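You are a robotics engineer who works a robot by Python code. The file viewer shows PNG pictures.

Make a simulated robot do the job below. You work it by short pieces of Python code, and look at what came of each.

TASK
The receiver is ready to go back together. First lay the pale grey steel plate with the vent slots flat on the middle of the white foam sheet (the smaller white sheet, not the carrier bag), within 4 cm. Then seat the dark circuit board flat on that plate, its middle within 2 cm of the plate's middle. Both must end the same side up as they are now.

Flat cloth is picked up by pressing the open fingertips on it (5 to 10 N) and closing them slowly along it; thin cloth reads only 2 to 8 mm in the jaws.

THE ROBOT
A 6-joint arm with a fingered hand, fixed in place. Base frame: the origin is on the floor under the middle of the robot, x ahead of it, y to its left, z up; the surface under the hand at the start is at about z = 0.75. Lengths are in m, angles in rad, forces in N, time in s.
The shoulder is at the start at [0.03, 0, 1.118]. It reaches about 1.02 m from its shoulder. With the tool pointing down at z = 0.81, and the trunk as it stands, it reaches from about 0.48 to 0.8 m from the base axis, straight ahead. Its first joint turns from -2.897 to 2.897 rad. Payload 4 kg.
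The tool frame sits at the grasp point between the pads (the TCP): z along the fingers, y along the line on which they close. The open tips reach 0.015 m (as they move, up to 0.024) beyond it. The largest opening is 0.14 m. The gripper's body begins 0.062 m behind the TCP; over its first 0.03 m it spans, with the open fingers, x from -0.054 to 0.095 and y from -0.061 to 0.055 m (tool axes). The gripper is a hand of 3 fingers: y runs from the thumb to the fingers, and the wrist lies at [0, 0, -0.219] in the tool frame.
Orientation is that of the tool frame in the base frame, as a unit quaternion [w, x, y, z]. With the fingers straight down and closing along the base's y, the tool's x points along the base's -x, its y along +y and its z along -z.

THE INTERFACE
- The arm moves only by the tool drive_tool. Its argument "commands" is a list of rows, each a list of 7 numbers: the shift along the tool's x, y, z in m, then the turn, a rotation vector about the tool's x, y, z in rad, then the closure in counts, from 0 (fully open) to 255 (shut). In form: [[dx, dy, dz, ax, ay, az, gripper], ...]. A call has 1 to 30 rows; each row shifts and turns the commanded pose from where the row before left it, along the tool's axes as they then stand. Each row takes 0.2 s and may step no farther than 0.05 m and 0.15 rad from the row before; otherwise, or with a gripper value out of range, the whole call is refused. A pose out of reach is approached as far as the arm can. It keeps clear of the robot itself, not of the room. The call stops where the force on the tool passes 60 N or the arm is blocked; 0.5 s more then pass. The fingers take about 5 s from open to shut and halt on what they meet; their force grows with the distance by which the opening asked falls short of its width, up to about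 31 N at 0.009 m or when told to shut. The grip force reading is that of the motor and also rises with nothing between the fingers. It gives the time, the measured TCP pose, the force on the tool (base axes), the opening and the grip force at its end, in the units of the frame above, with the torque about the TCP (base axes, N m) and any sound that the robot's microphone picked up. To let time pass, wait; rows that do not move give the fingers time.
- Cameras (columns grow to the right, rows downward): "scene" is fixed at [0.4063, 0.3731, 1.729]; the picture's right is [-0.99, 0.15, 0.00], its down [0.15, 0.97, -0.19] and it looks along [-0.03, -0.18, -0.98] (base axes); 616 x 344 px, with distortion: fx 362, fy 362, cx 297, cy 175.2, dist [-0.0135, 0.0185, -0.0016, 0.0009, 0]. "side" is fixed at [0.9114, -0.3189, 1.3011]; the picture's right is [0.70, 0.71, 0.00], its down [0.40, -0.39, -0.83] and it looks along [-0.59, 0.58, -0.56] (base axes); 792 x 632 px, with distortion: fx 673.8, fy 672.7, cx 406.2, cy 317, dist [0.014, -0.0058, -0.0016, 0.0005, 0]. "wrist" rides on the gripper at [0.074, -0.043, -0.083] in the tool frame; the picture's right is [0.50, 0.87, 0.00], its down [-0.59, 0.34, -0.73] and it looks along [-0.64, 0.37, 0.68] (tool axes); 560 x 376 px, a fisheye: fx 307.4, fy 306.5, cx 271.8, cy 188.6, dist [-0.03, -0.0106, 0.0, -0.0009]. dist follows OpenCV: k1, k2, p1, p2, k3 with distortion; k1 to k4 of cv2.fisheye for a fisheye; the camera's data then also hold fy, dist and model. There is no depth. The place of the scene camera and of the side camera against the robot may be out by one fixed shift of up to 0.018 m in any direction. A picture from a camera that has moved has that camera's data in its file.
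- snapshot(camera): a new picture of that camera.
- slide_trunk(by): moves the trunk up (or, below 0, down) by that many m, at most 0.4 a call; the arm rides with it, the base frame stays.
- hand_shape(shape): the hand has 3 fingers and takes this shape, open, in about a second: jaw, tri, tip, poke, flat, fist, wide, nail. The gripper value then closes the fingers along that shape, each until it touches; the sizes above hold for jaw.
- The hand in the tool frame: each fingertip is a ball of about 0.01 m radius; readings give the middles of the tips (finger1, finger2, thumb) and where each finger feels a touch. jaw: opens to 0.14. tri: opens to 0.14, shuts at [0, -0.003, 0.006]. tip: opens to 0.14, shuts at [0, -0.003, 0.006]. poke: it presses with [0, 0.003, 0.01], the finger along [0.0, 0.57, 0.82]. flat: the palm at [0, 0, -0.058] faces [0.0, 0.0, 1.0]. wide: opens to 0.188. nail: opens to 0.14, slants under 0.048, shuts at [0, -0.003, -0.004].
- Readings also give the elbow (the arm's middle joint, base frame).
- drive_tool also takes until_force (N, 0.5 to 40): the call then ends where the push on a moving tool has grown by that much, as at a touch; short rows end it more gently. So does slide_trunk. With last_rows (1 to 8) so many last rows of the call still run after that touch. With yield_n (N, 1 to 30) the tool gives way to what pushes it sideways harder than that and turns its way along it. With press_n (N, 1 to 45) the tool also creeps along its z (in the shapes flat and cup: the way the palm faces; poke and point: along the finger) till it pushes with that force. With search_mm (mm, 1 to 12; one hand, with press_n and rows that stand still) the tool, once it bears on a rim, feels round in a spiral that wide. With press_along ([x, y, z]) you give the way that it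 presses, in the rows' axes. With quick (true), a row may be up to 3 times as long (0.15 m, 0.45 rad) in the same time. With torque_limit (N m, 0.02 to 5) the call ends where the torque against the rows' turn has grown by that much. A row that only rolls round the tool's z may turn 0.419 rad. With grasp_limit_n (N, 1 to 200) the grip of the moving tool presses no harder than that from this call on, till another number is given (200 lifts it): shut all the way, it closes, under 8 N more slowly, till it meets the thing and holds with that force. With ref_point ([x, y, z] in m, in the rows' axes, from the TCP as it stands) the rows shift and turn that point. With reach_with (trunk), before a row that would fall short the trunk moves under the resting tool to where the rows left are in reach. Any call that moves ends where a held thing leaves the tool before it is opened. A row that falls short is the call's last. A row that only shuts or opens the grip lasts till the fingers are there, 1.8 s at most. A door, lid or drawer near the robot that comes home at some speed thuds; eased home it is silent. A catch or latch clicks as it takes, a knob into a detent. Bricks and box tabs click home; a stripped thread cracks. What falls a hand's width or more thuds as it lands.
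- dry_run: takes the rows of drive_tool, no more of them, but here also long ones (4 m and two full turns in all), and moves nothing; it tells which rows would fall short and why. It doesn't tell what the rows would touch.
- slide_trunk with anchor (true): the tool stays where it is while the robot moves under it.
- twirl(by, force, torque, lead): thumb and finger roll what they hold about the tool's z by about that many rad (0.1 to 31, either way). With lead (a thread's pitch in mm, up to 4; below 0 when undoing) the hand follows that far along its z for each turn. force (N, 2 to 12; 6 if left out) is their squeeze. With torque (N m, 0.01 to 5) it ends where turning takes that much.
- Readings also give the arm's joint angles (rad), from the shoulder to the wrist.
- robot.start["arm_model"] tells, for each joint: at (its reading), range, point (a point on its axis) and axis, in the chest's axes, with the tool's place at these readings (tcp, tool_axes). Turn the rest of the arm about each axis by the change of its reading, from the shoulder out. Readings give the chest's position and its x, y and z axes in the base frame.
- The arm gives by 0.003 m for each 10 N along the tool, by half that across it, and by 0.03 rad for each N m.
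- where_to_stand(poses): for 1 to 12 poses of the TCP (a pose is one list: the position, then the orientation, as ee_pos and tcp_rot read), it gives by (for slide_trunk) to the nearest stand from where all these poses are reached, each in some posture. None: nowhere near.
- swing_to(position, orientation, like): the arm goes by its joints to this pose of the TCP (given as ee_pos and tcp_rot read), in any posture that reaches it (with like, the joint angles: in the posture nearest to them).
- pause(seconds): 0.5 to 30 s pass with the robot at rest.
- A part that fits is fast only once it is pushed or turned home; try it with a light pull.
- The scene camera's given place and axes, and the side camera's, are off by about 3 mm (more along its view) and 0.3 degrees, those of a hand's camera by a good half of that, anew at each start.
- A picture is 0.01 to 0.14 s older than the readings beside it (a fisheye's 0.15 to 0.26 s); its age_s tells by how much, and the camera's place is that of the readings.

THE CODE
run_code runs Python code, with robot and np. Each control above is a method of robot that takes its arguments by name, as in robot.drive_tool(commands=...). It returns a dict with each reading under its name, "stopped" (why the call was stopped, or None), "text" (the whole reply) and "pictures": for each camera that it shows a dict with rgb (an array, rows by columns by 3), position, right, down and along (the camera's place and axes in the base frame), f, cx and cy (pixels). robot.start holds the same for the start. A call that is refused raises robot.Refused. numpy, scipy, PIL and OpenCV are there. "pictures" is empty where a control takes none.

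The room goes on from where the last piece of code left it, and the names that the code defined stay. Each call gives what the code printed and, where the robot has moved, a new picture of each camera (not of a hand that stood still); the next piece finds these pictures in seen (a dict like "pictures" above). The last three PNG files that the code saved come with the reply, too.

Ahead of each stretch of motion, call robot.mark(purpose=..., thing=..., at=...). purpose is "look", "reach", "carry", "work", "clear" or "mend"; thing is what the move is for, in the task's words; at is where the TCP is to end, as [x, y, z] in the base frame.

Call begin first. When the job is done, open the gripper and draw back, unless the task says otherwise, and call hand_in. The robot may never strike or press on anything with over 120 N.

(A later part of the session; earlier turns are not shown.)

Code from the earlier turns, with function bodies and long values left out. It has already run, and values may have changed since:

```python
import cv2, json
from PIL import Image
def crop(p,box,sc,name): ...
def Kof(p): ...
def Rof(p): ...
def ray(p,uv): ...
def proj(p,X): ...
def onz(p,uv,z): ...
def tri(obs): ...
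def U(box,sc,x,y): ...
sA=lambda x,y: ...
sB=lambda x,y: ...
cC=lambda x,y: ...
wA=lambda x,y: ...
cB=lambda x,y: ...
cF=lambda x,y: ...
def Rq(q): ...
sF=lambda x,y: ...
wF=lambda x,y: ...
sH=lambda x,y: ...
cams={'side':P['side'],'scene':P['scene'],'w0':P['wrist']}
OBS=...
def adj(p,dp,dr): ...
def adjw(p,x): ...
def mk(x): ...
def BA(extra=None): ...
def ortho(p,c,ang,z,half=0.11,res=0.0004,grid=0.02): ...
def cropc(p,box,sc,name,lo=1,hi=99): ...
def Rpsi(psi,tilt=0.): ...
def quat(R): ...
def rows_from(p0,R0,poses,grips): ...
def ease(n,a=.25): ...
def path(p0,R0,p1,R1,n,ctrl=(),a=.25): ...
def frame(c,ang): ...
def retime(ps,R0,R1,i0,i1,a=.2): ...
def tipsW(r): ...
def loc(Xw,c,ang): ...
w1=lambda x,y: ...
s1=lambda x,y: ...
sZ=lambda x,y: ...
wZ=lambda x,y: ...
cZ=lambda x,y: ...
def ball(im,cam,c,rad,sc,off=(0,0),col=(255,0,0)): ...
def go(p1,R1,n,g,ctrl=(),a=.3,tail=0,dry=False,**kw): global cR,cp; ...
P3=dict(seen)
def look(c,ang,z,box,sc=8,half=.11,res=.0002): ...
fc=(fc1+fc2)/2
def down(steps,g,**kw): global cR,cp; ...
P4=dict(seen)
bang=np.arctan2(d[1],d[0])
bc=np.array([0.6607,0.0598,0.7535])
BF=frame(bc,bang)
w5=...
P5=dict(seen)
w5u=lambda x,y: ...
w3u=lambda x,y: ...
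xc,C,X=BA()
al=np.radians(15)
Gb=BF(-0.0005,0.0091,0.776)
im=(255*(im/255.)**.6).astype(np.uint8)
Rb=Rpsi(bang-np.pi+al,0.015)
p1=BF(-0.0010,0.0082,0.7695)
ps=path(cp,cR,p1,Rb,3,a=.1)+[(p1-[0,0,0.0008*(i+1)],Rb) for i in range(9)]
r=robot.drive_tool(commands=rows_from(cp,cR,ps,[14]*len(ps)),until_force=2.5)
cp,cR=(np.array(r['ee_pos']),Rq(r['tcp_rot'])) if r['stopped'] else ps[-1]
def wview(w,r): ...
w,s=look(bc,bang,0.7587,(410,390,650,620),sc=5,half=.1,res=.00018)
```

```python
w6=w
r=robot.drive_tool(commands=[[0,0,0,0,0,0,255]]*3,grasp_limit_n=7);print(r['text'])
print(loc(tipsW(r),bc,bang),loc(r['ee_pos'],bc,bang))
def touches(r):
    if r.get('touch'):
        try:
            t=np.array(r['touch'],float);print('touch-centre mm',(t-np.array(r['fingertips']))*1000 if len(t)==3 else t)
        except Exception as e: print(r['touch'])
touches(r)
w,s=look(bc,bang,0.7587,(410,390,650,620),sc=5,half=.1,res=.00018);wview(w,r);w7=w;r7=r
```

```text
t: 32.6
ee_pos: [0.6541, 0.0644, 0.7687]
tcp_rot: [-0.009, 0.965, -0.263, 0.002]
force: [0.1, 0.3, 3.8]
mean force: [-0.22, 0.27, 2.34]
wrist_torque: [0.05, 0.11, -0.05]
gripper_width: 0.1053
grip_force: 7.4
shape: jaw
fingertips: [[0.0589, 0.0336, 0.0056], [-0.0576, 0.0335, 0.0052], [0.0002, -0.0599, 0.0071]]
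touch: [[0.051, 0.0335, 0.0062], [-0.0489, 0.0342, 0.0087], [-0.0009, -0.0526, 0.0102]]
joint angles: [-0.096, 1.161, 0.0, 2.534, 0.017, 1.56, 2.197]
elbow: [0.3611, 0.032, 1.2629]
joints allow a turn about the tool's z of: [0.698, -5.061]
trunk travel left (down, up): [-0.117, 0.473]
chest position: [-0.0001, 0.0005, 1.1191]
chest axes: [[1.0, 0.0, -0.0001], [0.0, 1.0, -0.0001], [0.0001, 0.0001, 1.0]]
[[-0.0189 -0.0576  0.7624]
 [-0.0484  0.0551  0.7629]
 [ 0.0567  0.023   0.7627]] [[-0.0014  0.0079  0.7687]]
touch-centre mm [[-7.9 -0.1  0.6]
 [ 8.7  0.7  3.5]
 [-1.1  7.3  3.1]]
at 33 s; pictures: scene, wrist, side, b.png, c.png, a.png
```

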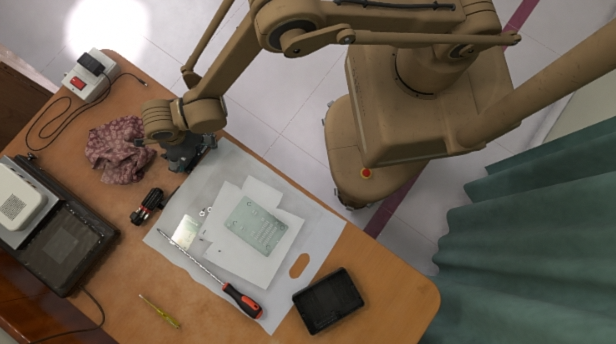

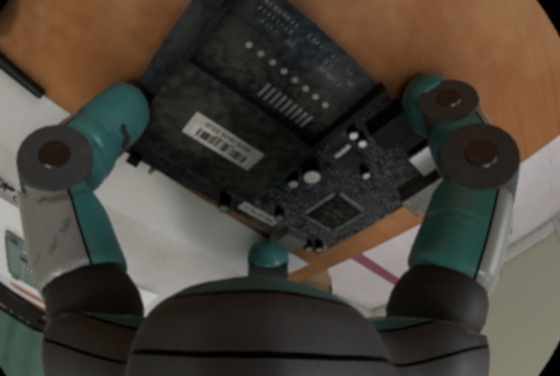

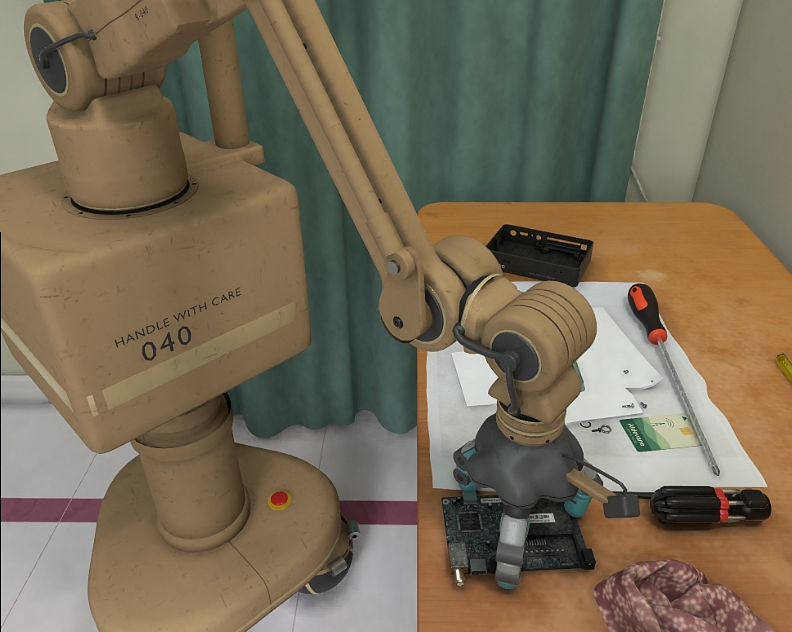

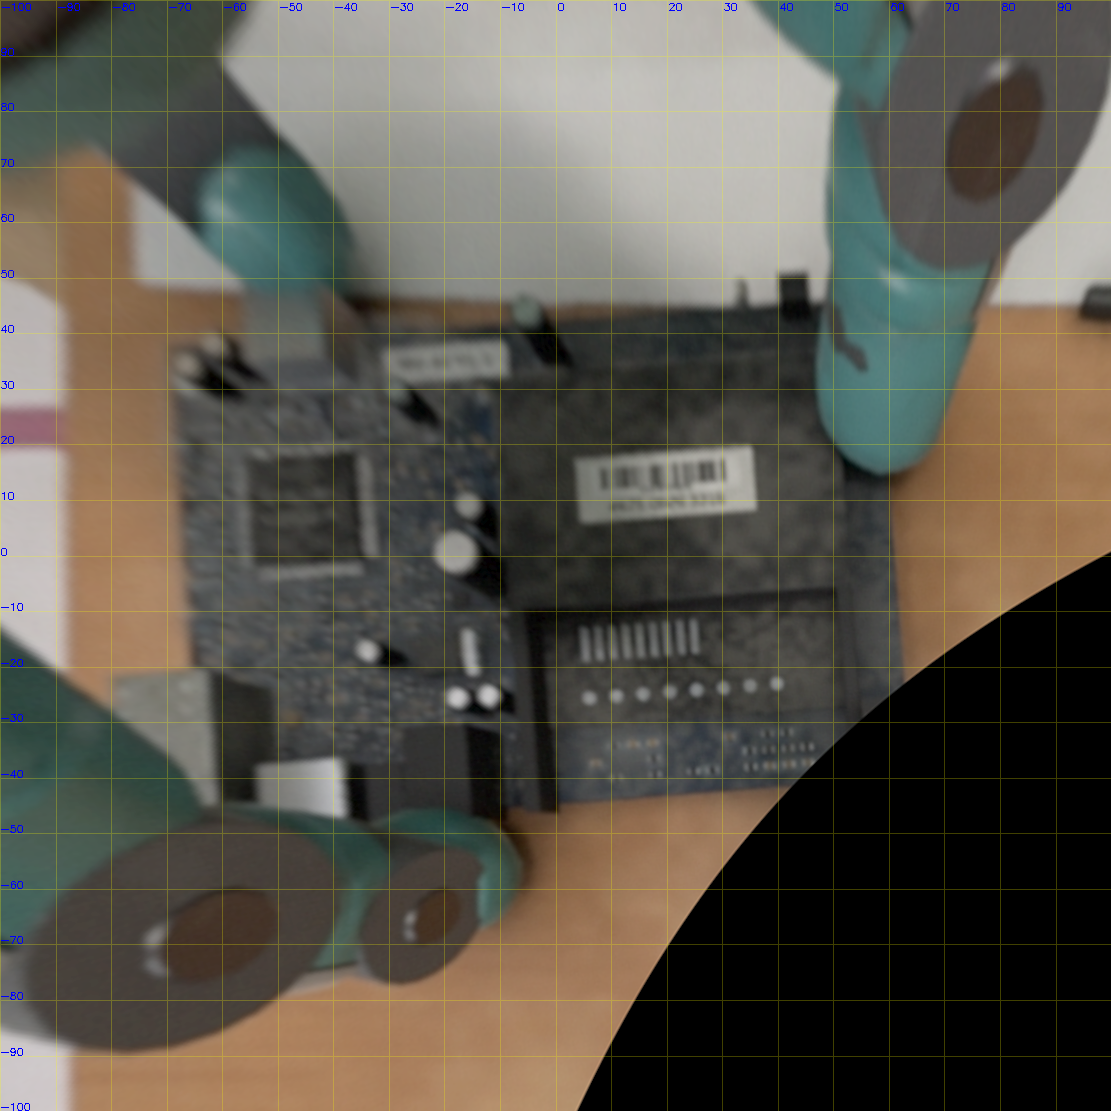

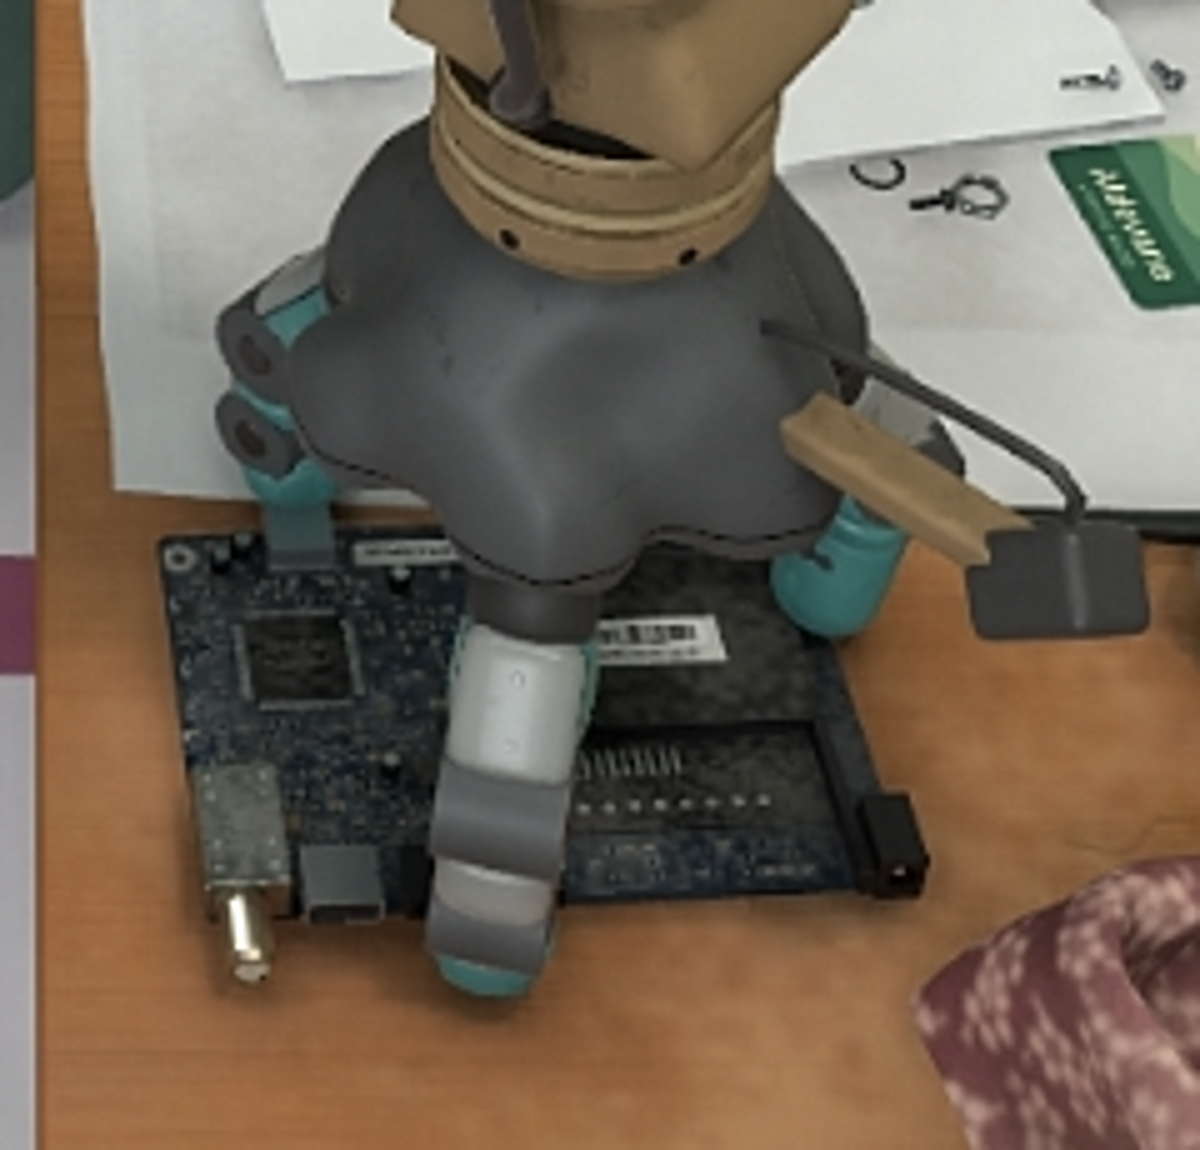

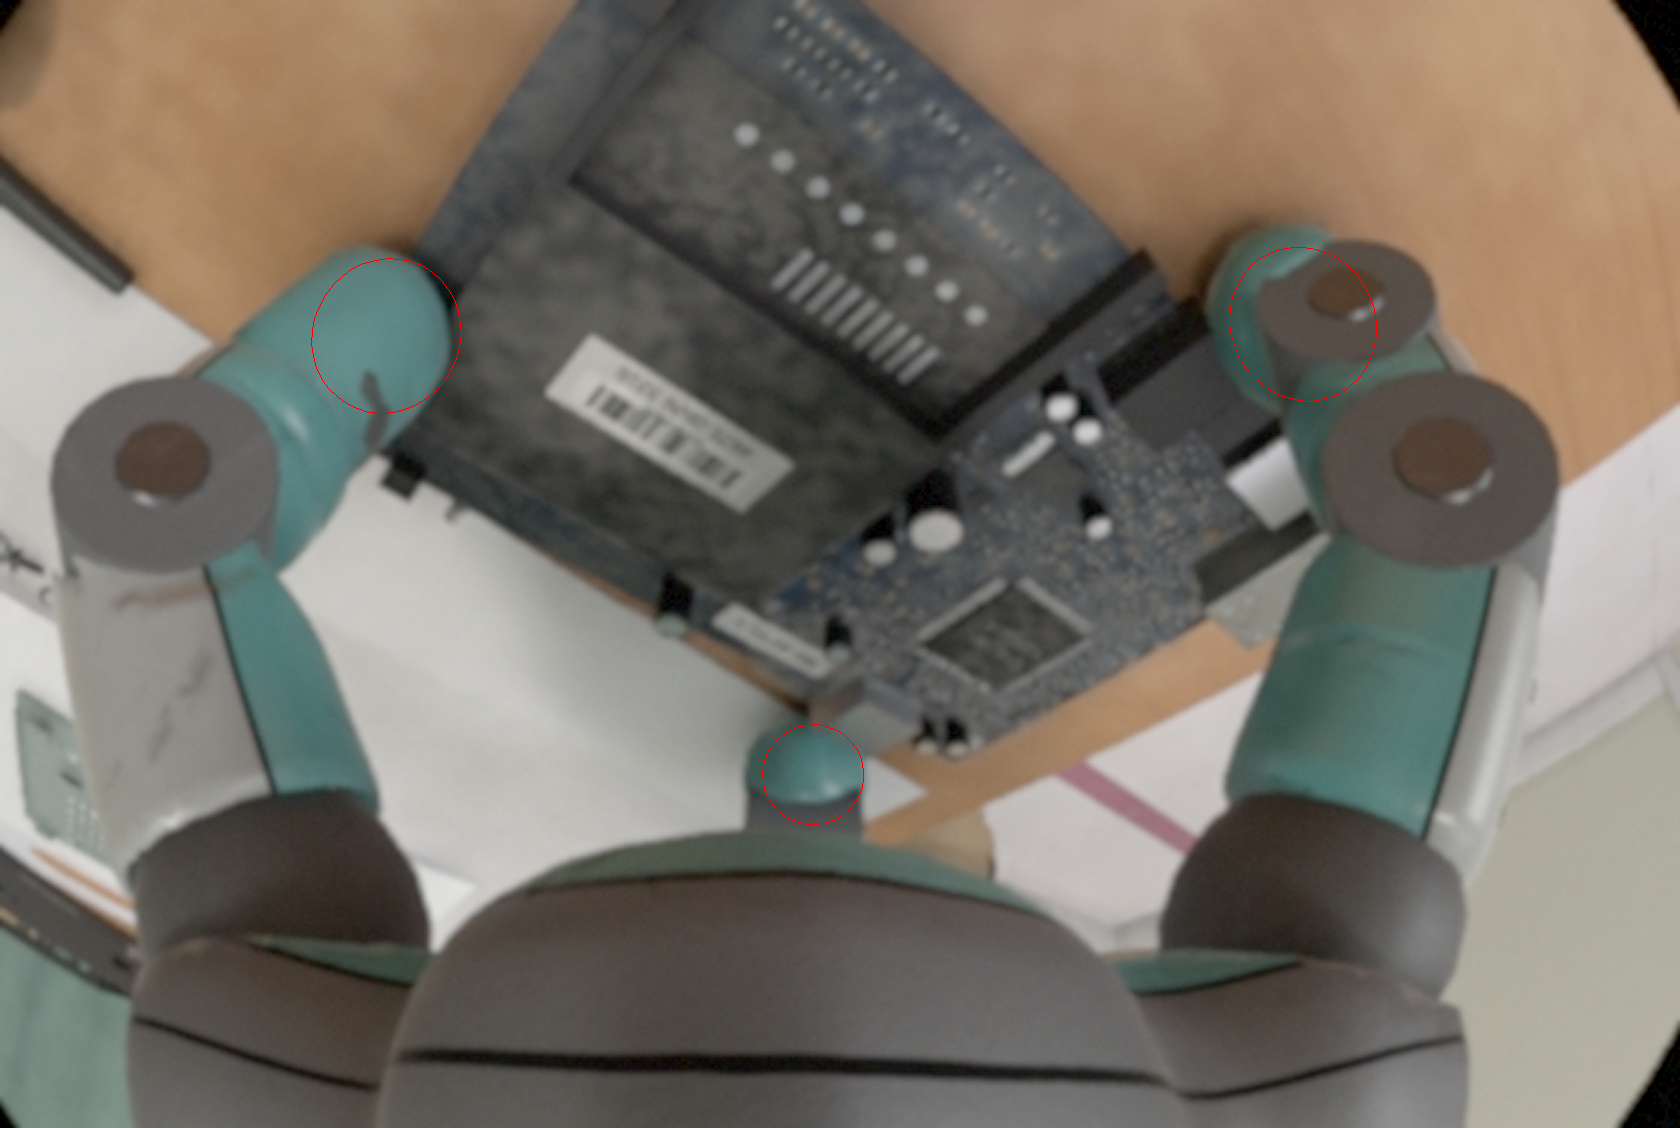

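```python
s7=s
def gray(im): return cv2.cvtColor(im,cv2.COLOR_RGB2GRAY).astype(np.float32)
# board pose from the side camera: rigid fit of hand-picked PCB-level points
s7u=lambda x,y:U((410,390),5,x,y)
old=np.array([loc(onz(C['side'],u,z),bc,bang)[0,:2] for u,z in((sB(152,169),.7525),(sB(836,496),.754),(sB(286,294),.7535),(sB(200,488),.7623),(sB(992,588),.758))])
new=np.array([loc(onz(C['side'],u,z),bc,bang)[0,:2] for u,z in((s7u(178,558),.7525),(s7u(764,801),.754),(s7u(297,661),.7535),(s7u(238,826),.7623),(s7u(898,870),.758))])
def rigid(a,b):
    A=a-a.mean(0);B=b-b.mean(0);th=np.arctan2((A[:,0]*B[:,1]-A[:,1]*B[:,0]).sum(),(A*B).sum())
    R=np.array([[np.cos(th),-np.sin(th)],[np.sin(th),np.cos(th)]]);t=b.mean(0)-R@a.mean(0)
    return th,t,a@R.T+t-b
th,t,e=rigid(old,new);print(np.degrees(th),t,e*1000)
bc2=BF(t[0],t[1],.7525);bang2=bang+th;BF2=frame(bc2,bang2)
print(loc(tipsW(r),bc2,bang2),loc(r['ee_pos'],bc2,bang2))
Image.fromarray(np.hstack([ortho(adjw(w7,xc),bc2,bang2,.7587,half=.085,res=.0002,grid=.01),ortho({**C['side'],'rgb':s7['rgb']},bc2,bang2,.7505,half=.085,res=.0002,grid=.01)])).save('b.png')
```

```text
4.083201137954461 [-0.0075 -0.0007] [[-0.0999 -0.3126]
 [-0.1881 -0.0383]
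 [ 0.0749  0.66  ]
 [ 0.4041 -0.1961]
 [-0.191  -0.1131]]
[[-0.0153 -0.0559  0.7624]
 [-0.0368  0.0586  0.7629]
 [ 0.0657  0.0191  0.7627]] [[0.0067 0.0082 0.7687]]
at 33 s; pictures: b.png
```

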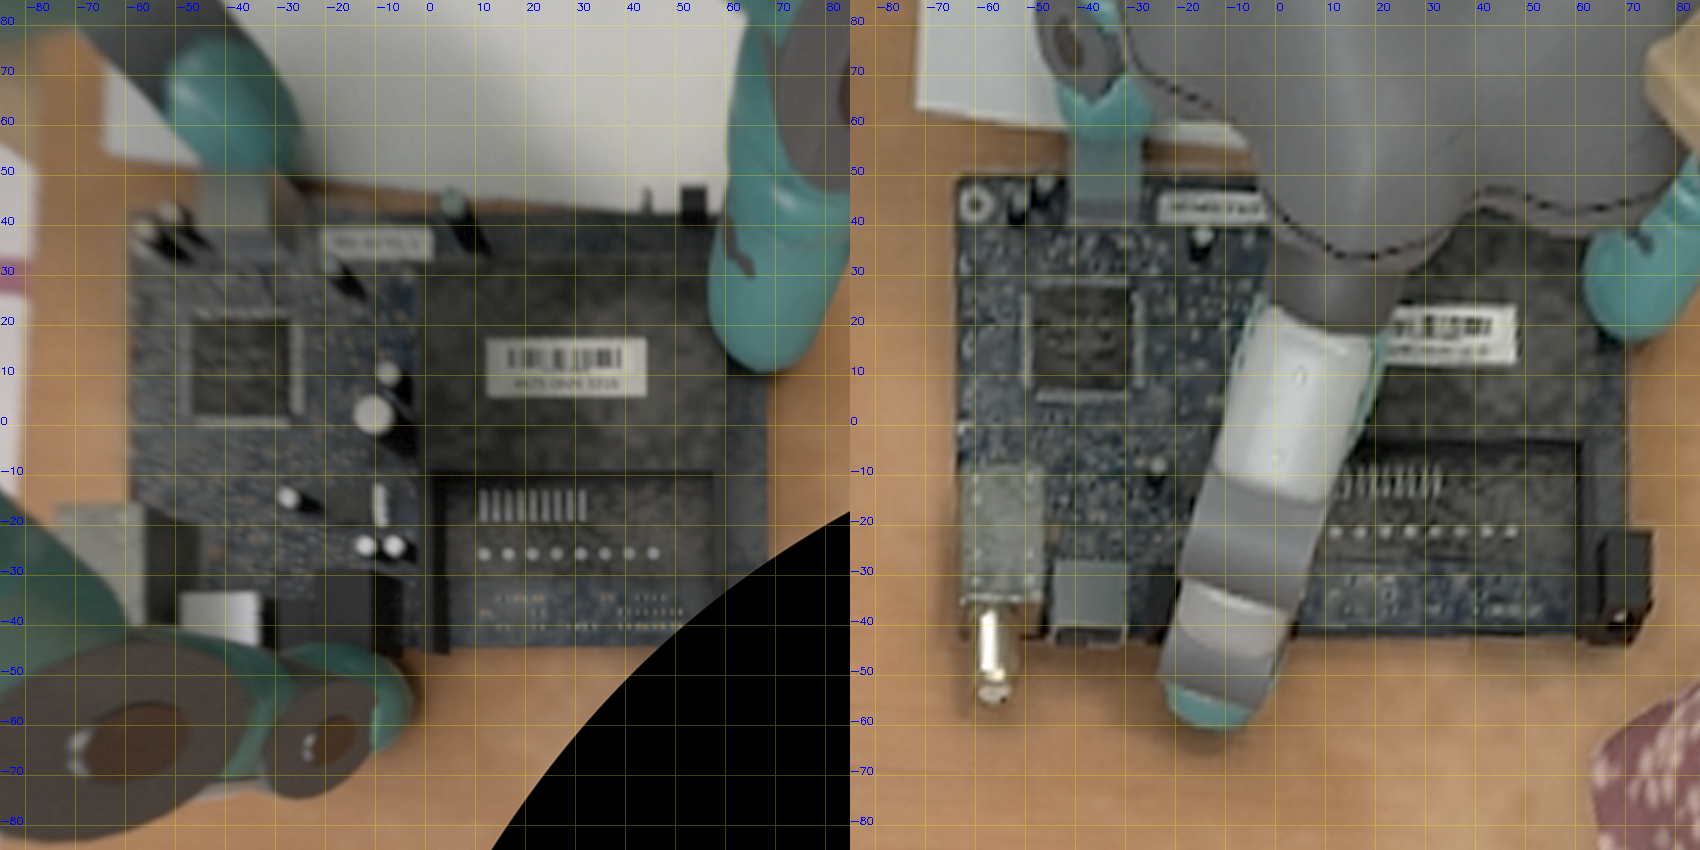

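```python
cp=(np.array(r7['ee_pos'])+np.array([0.6551,0.0642,0.7673]))/2;cp[2]=0.7673;cR=Rpsi(bang-np.pi+np.radians(15),0.015)
al=np.radians(16.5);Rb=Rpsi(bang2-np.pi+al,0.015)
Gb=BF2(0.0006,0.0090,0.7686)
ps=[(cp+[0,0,.0006],cR),(cp+[0,0,.0013],cR)]+path(cp+[0,0,.0013],cR,Gb,Rb,5,a=.4)+[(Gb,Rb)]*2
robot.mark(purpose='mend',thing='dark circuit board',at=Gb.tolist())
r=robot.drive_tool(commands=rows_from(cp,cR,ps,[20]*len(ps)));print(r['text']);cp,cR=Gb.copy(),Rb.copy()
print(loc(tipsW(r),bc2,bang2),loc(r['ee_pos'],bc2,bang2))
w,s=look(bc2,bang2,0.7587,(410,390,650,620),sc=5,half=.1,res=.00018);wview(w,r)
```

```text
t: 35.2
ee_pos: [0.6498, 0.06, 0.7681]
tcp_rot: [-0.01, 0.977, -0.214, 0.003]
force: [-0.3, -0.4, 0.1]
mean force: [0.22, -0.2, 0.11]
wrist_torque: [0.03, -0.01, 0.02]
gripper_width: 0.1303
grip_force: 0.0
shape: jaw
fingertips: [[0.0656, 0.0379, 0.0062], [-0.0649, 0.0383, 0.0046], [0.0008, -0.0758, 0.0065]]
joint angles: [-0.091, 1.152, 0.0, 2.548, 0.017, 1.56, 2.091]
elbow: [0.3616, 0.0306, 1.2657]
joints allow a turn about the tool's z of: [0.873, -5.061]
trunk travel left (down, up): [-0.117, 0.473]
chest position: [0.0001, 0.0005, 1.1191]
chest axes: [[1.0, 0.0, -0.0004], [0.0, 1.0, -0.0001], [0.0004, 0.0001, 1.0]]
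[[-0.0171 -0.0651  0.7612]
 [-0.0544  0.06    0.7626]
 [ 0.0736  0.0292  0.7632]] [[0.0006 0.0085 0.7681]]
at 35 s; pictures: scene, wrist, side, b.png, c.png, a.png
```

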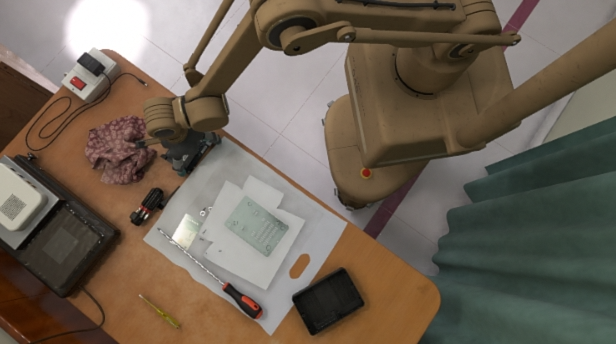

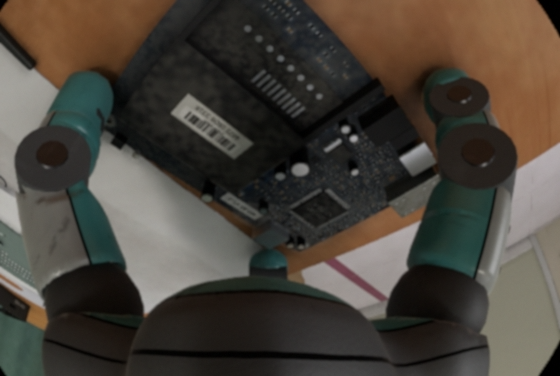

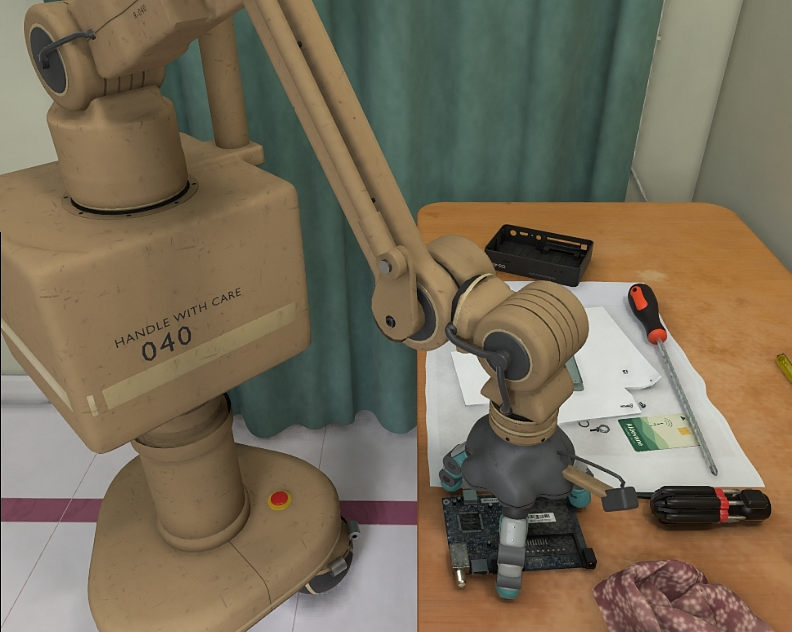

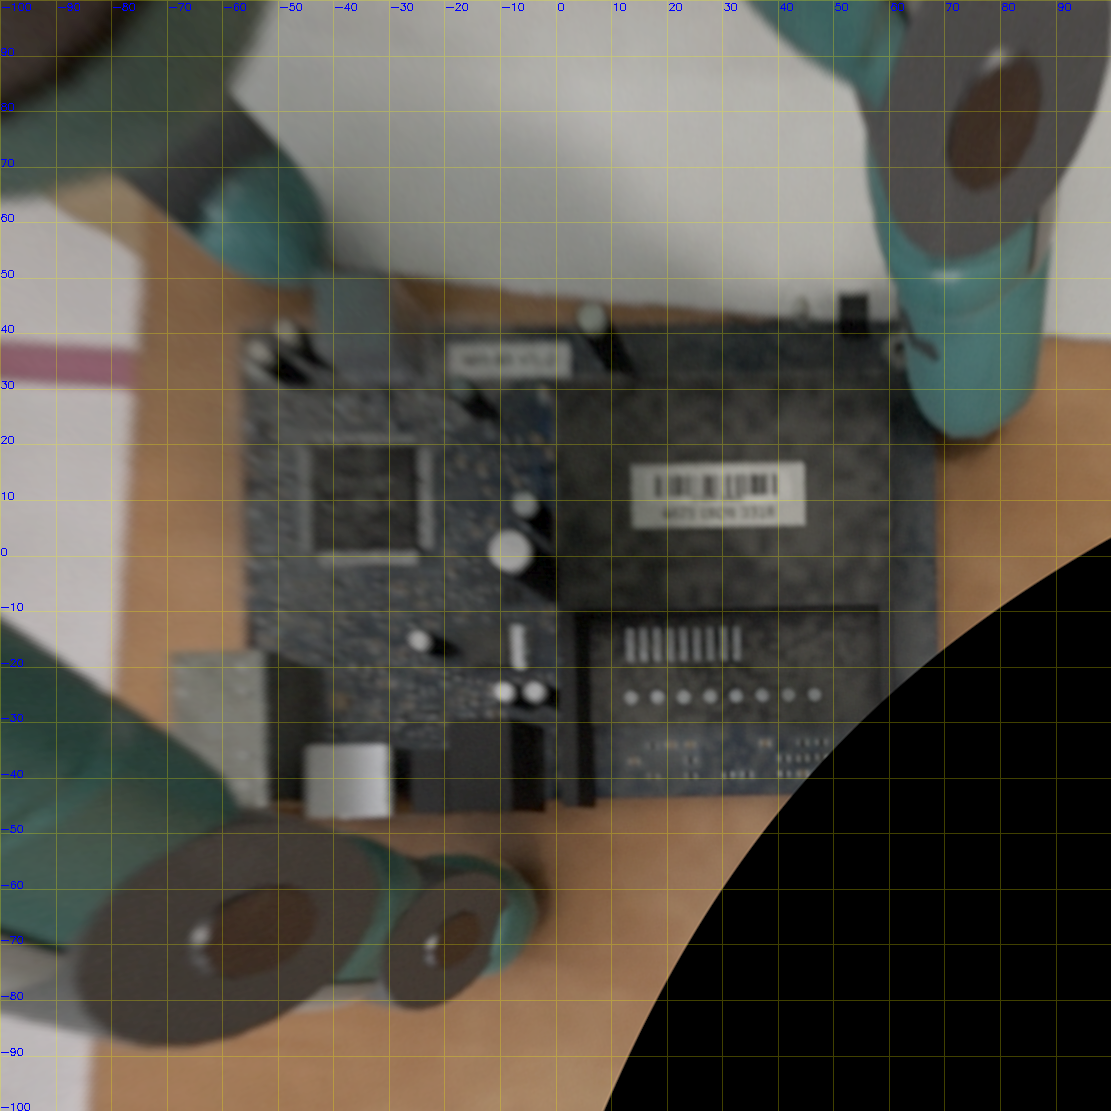

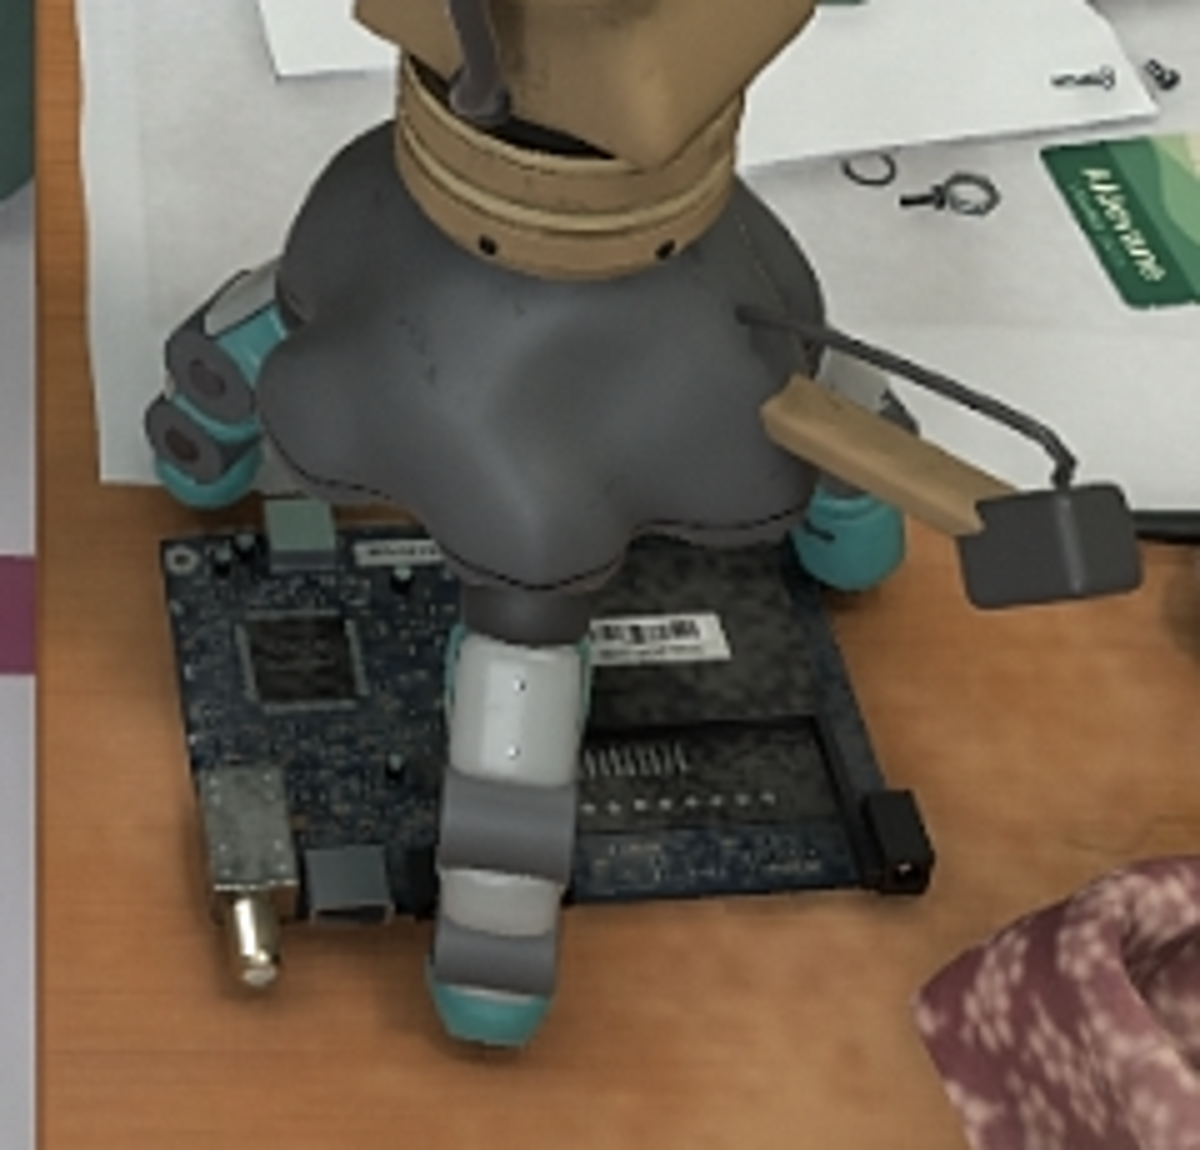

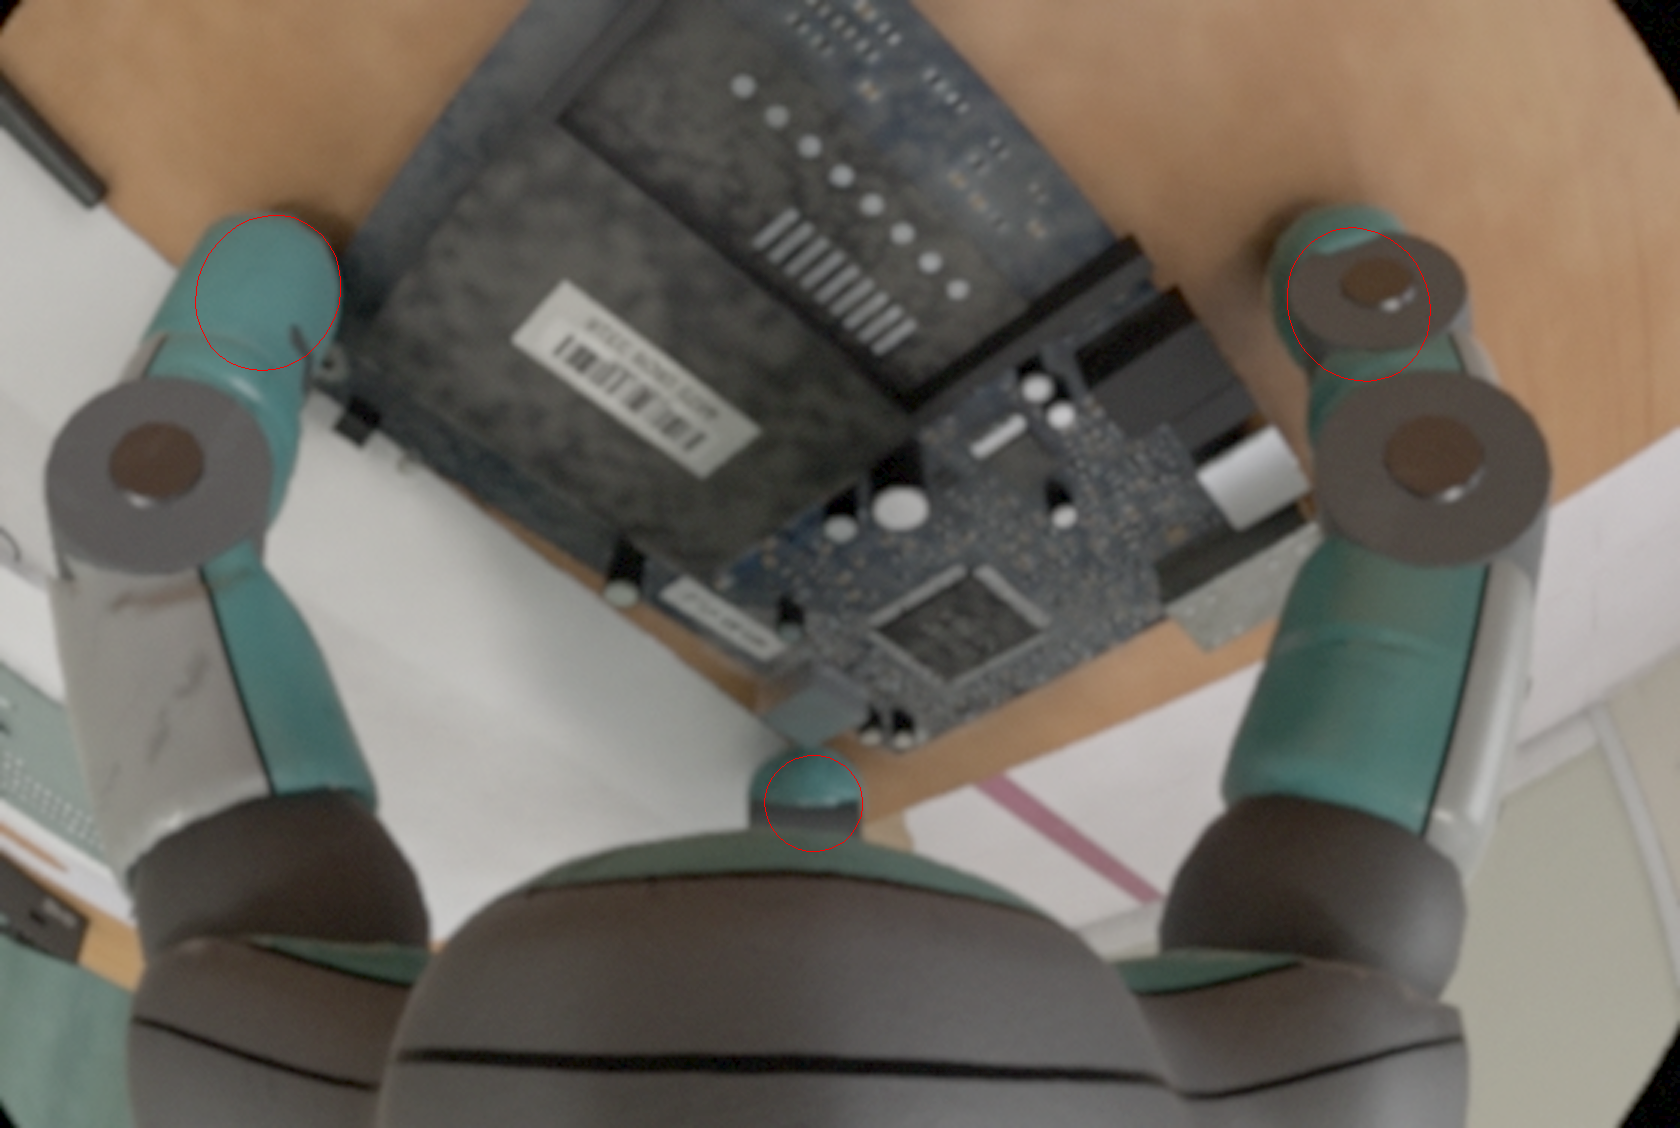

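```python
robot.mark(purpose='reach',thing='dark circuit board',at=Gb.tolist())
r=robot.drive_tool(commands=[[0,0,0,0,0,0,44]]*3,grasp_limit_n=6);print(r['text'])
print(loc(tipsW(r),bc2,bang2),loc(r['ee_pos'],bc2,bang2));touches(r)
w,s=look(bc2,bang2,0.7587,(410,390,650,620),sc=5,half=.1,res=.00018);wview(w,r)
```

```text
t: 36.6
ee_pos: [0.6508, 0.0601, 0.7686]
tcp_rot: [-0.01, 0.977, -0.214, 0.001]
force: [0.7, 0.8, 2.1]
mean force: [0.04, 0.07, 0.94]
wrist_torque: [0.05, 0.12, -0.04]
gripper_width: 0.1181
grip_force: 5.6
shape: jaw
fingertips: [[0.059, 0.034, 0.0067], [-0.0578, 0.0327, 0.006], [0.0003, -0.0655, 0.0056]]
touch: [[0.0511, 0.0322, 0.0073], [-0.0502, 0.0347, 0.0081], [-0.0015, -0.0585, 0.0108]]
joint angles: [-0.089, 1.152, 0.0, 2.546, 0.017, 1.562, 2.093]
elbow: [0.3616, 0.0306, 1.2657]
joints allow a turn about the tool's z of: [0.873, -5.061]
trunk travel left (down, up): [-0.117, 0.473]
chest position: [-0.0001, 0.0005, 1.1191]
chest axes: [[1.0, 0.0, -0.0002], [0.0, 1.0, -0.0001], [0.0002, 0.0001, 1.0]]
[[-0.0145 -0.0583  0.7611]
 [-0.0463  0.0541  0.7621]
 [ 0.0643  0.0261  0.7643]] [[0.0013 0.0078 0.7686]]
touch-centre mm [[-7.9 -1.8  0.6]
 [ 7.6  2.   2.1]
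 [-1.8  7.   5.2]]
at 37 s; pictures: scene, wrist, side, b.png, c.png, a.png
```

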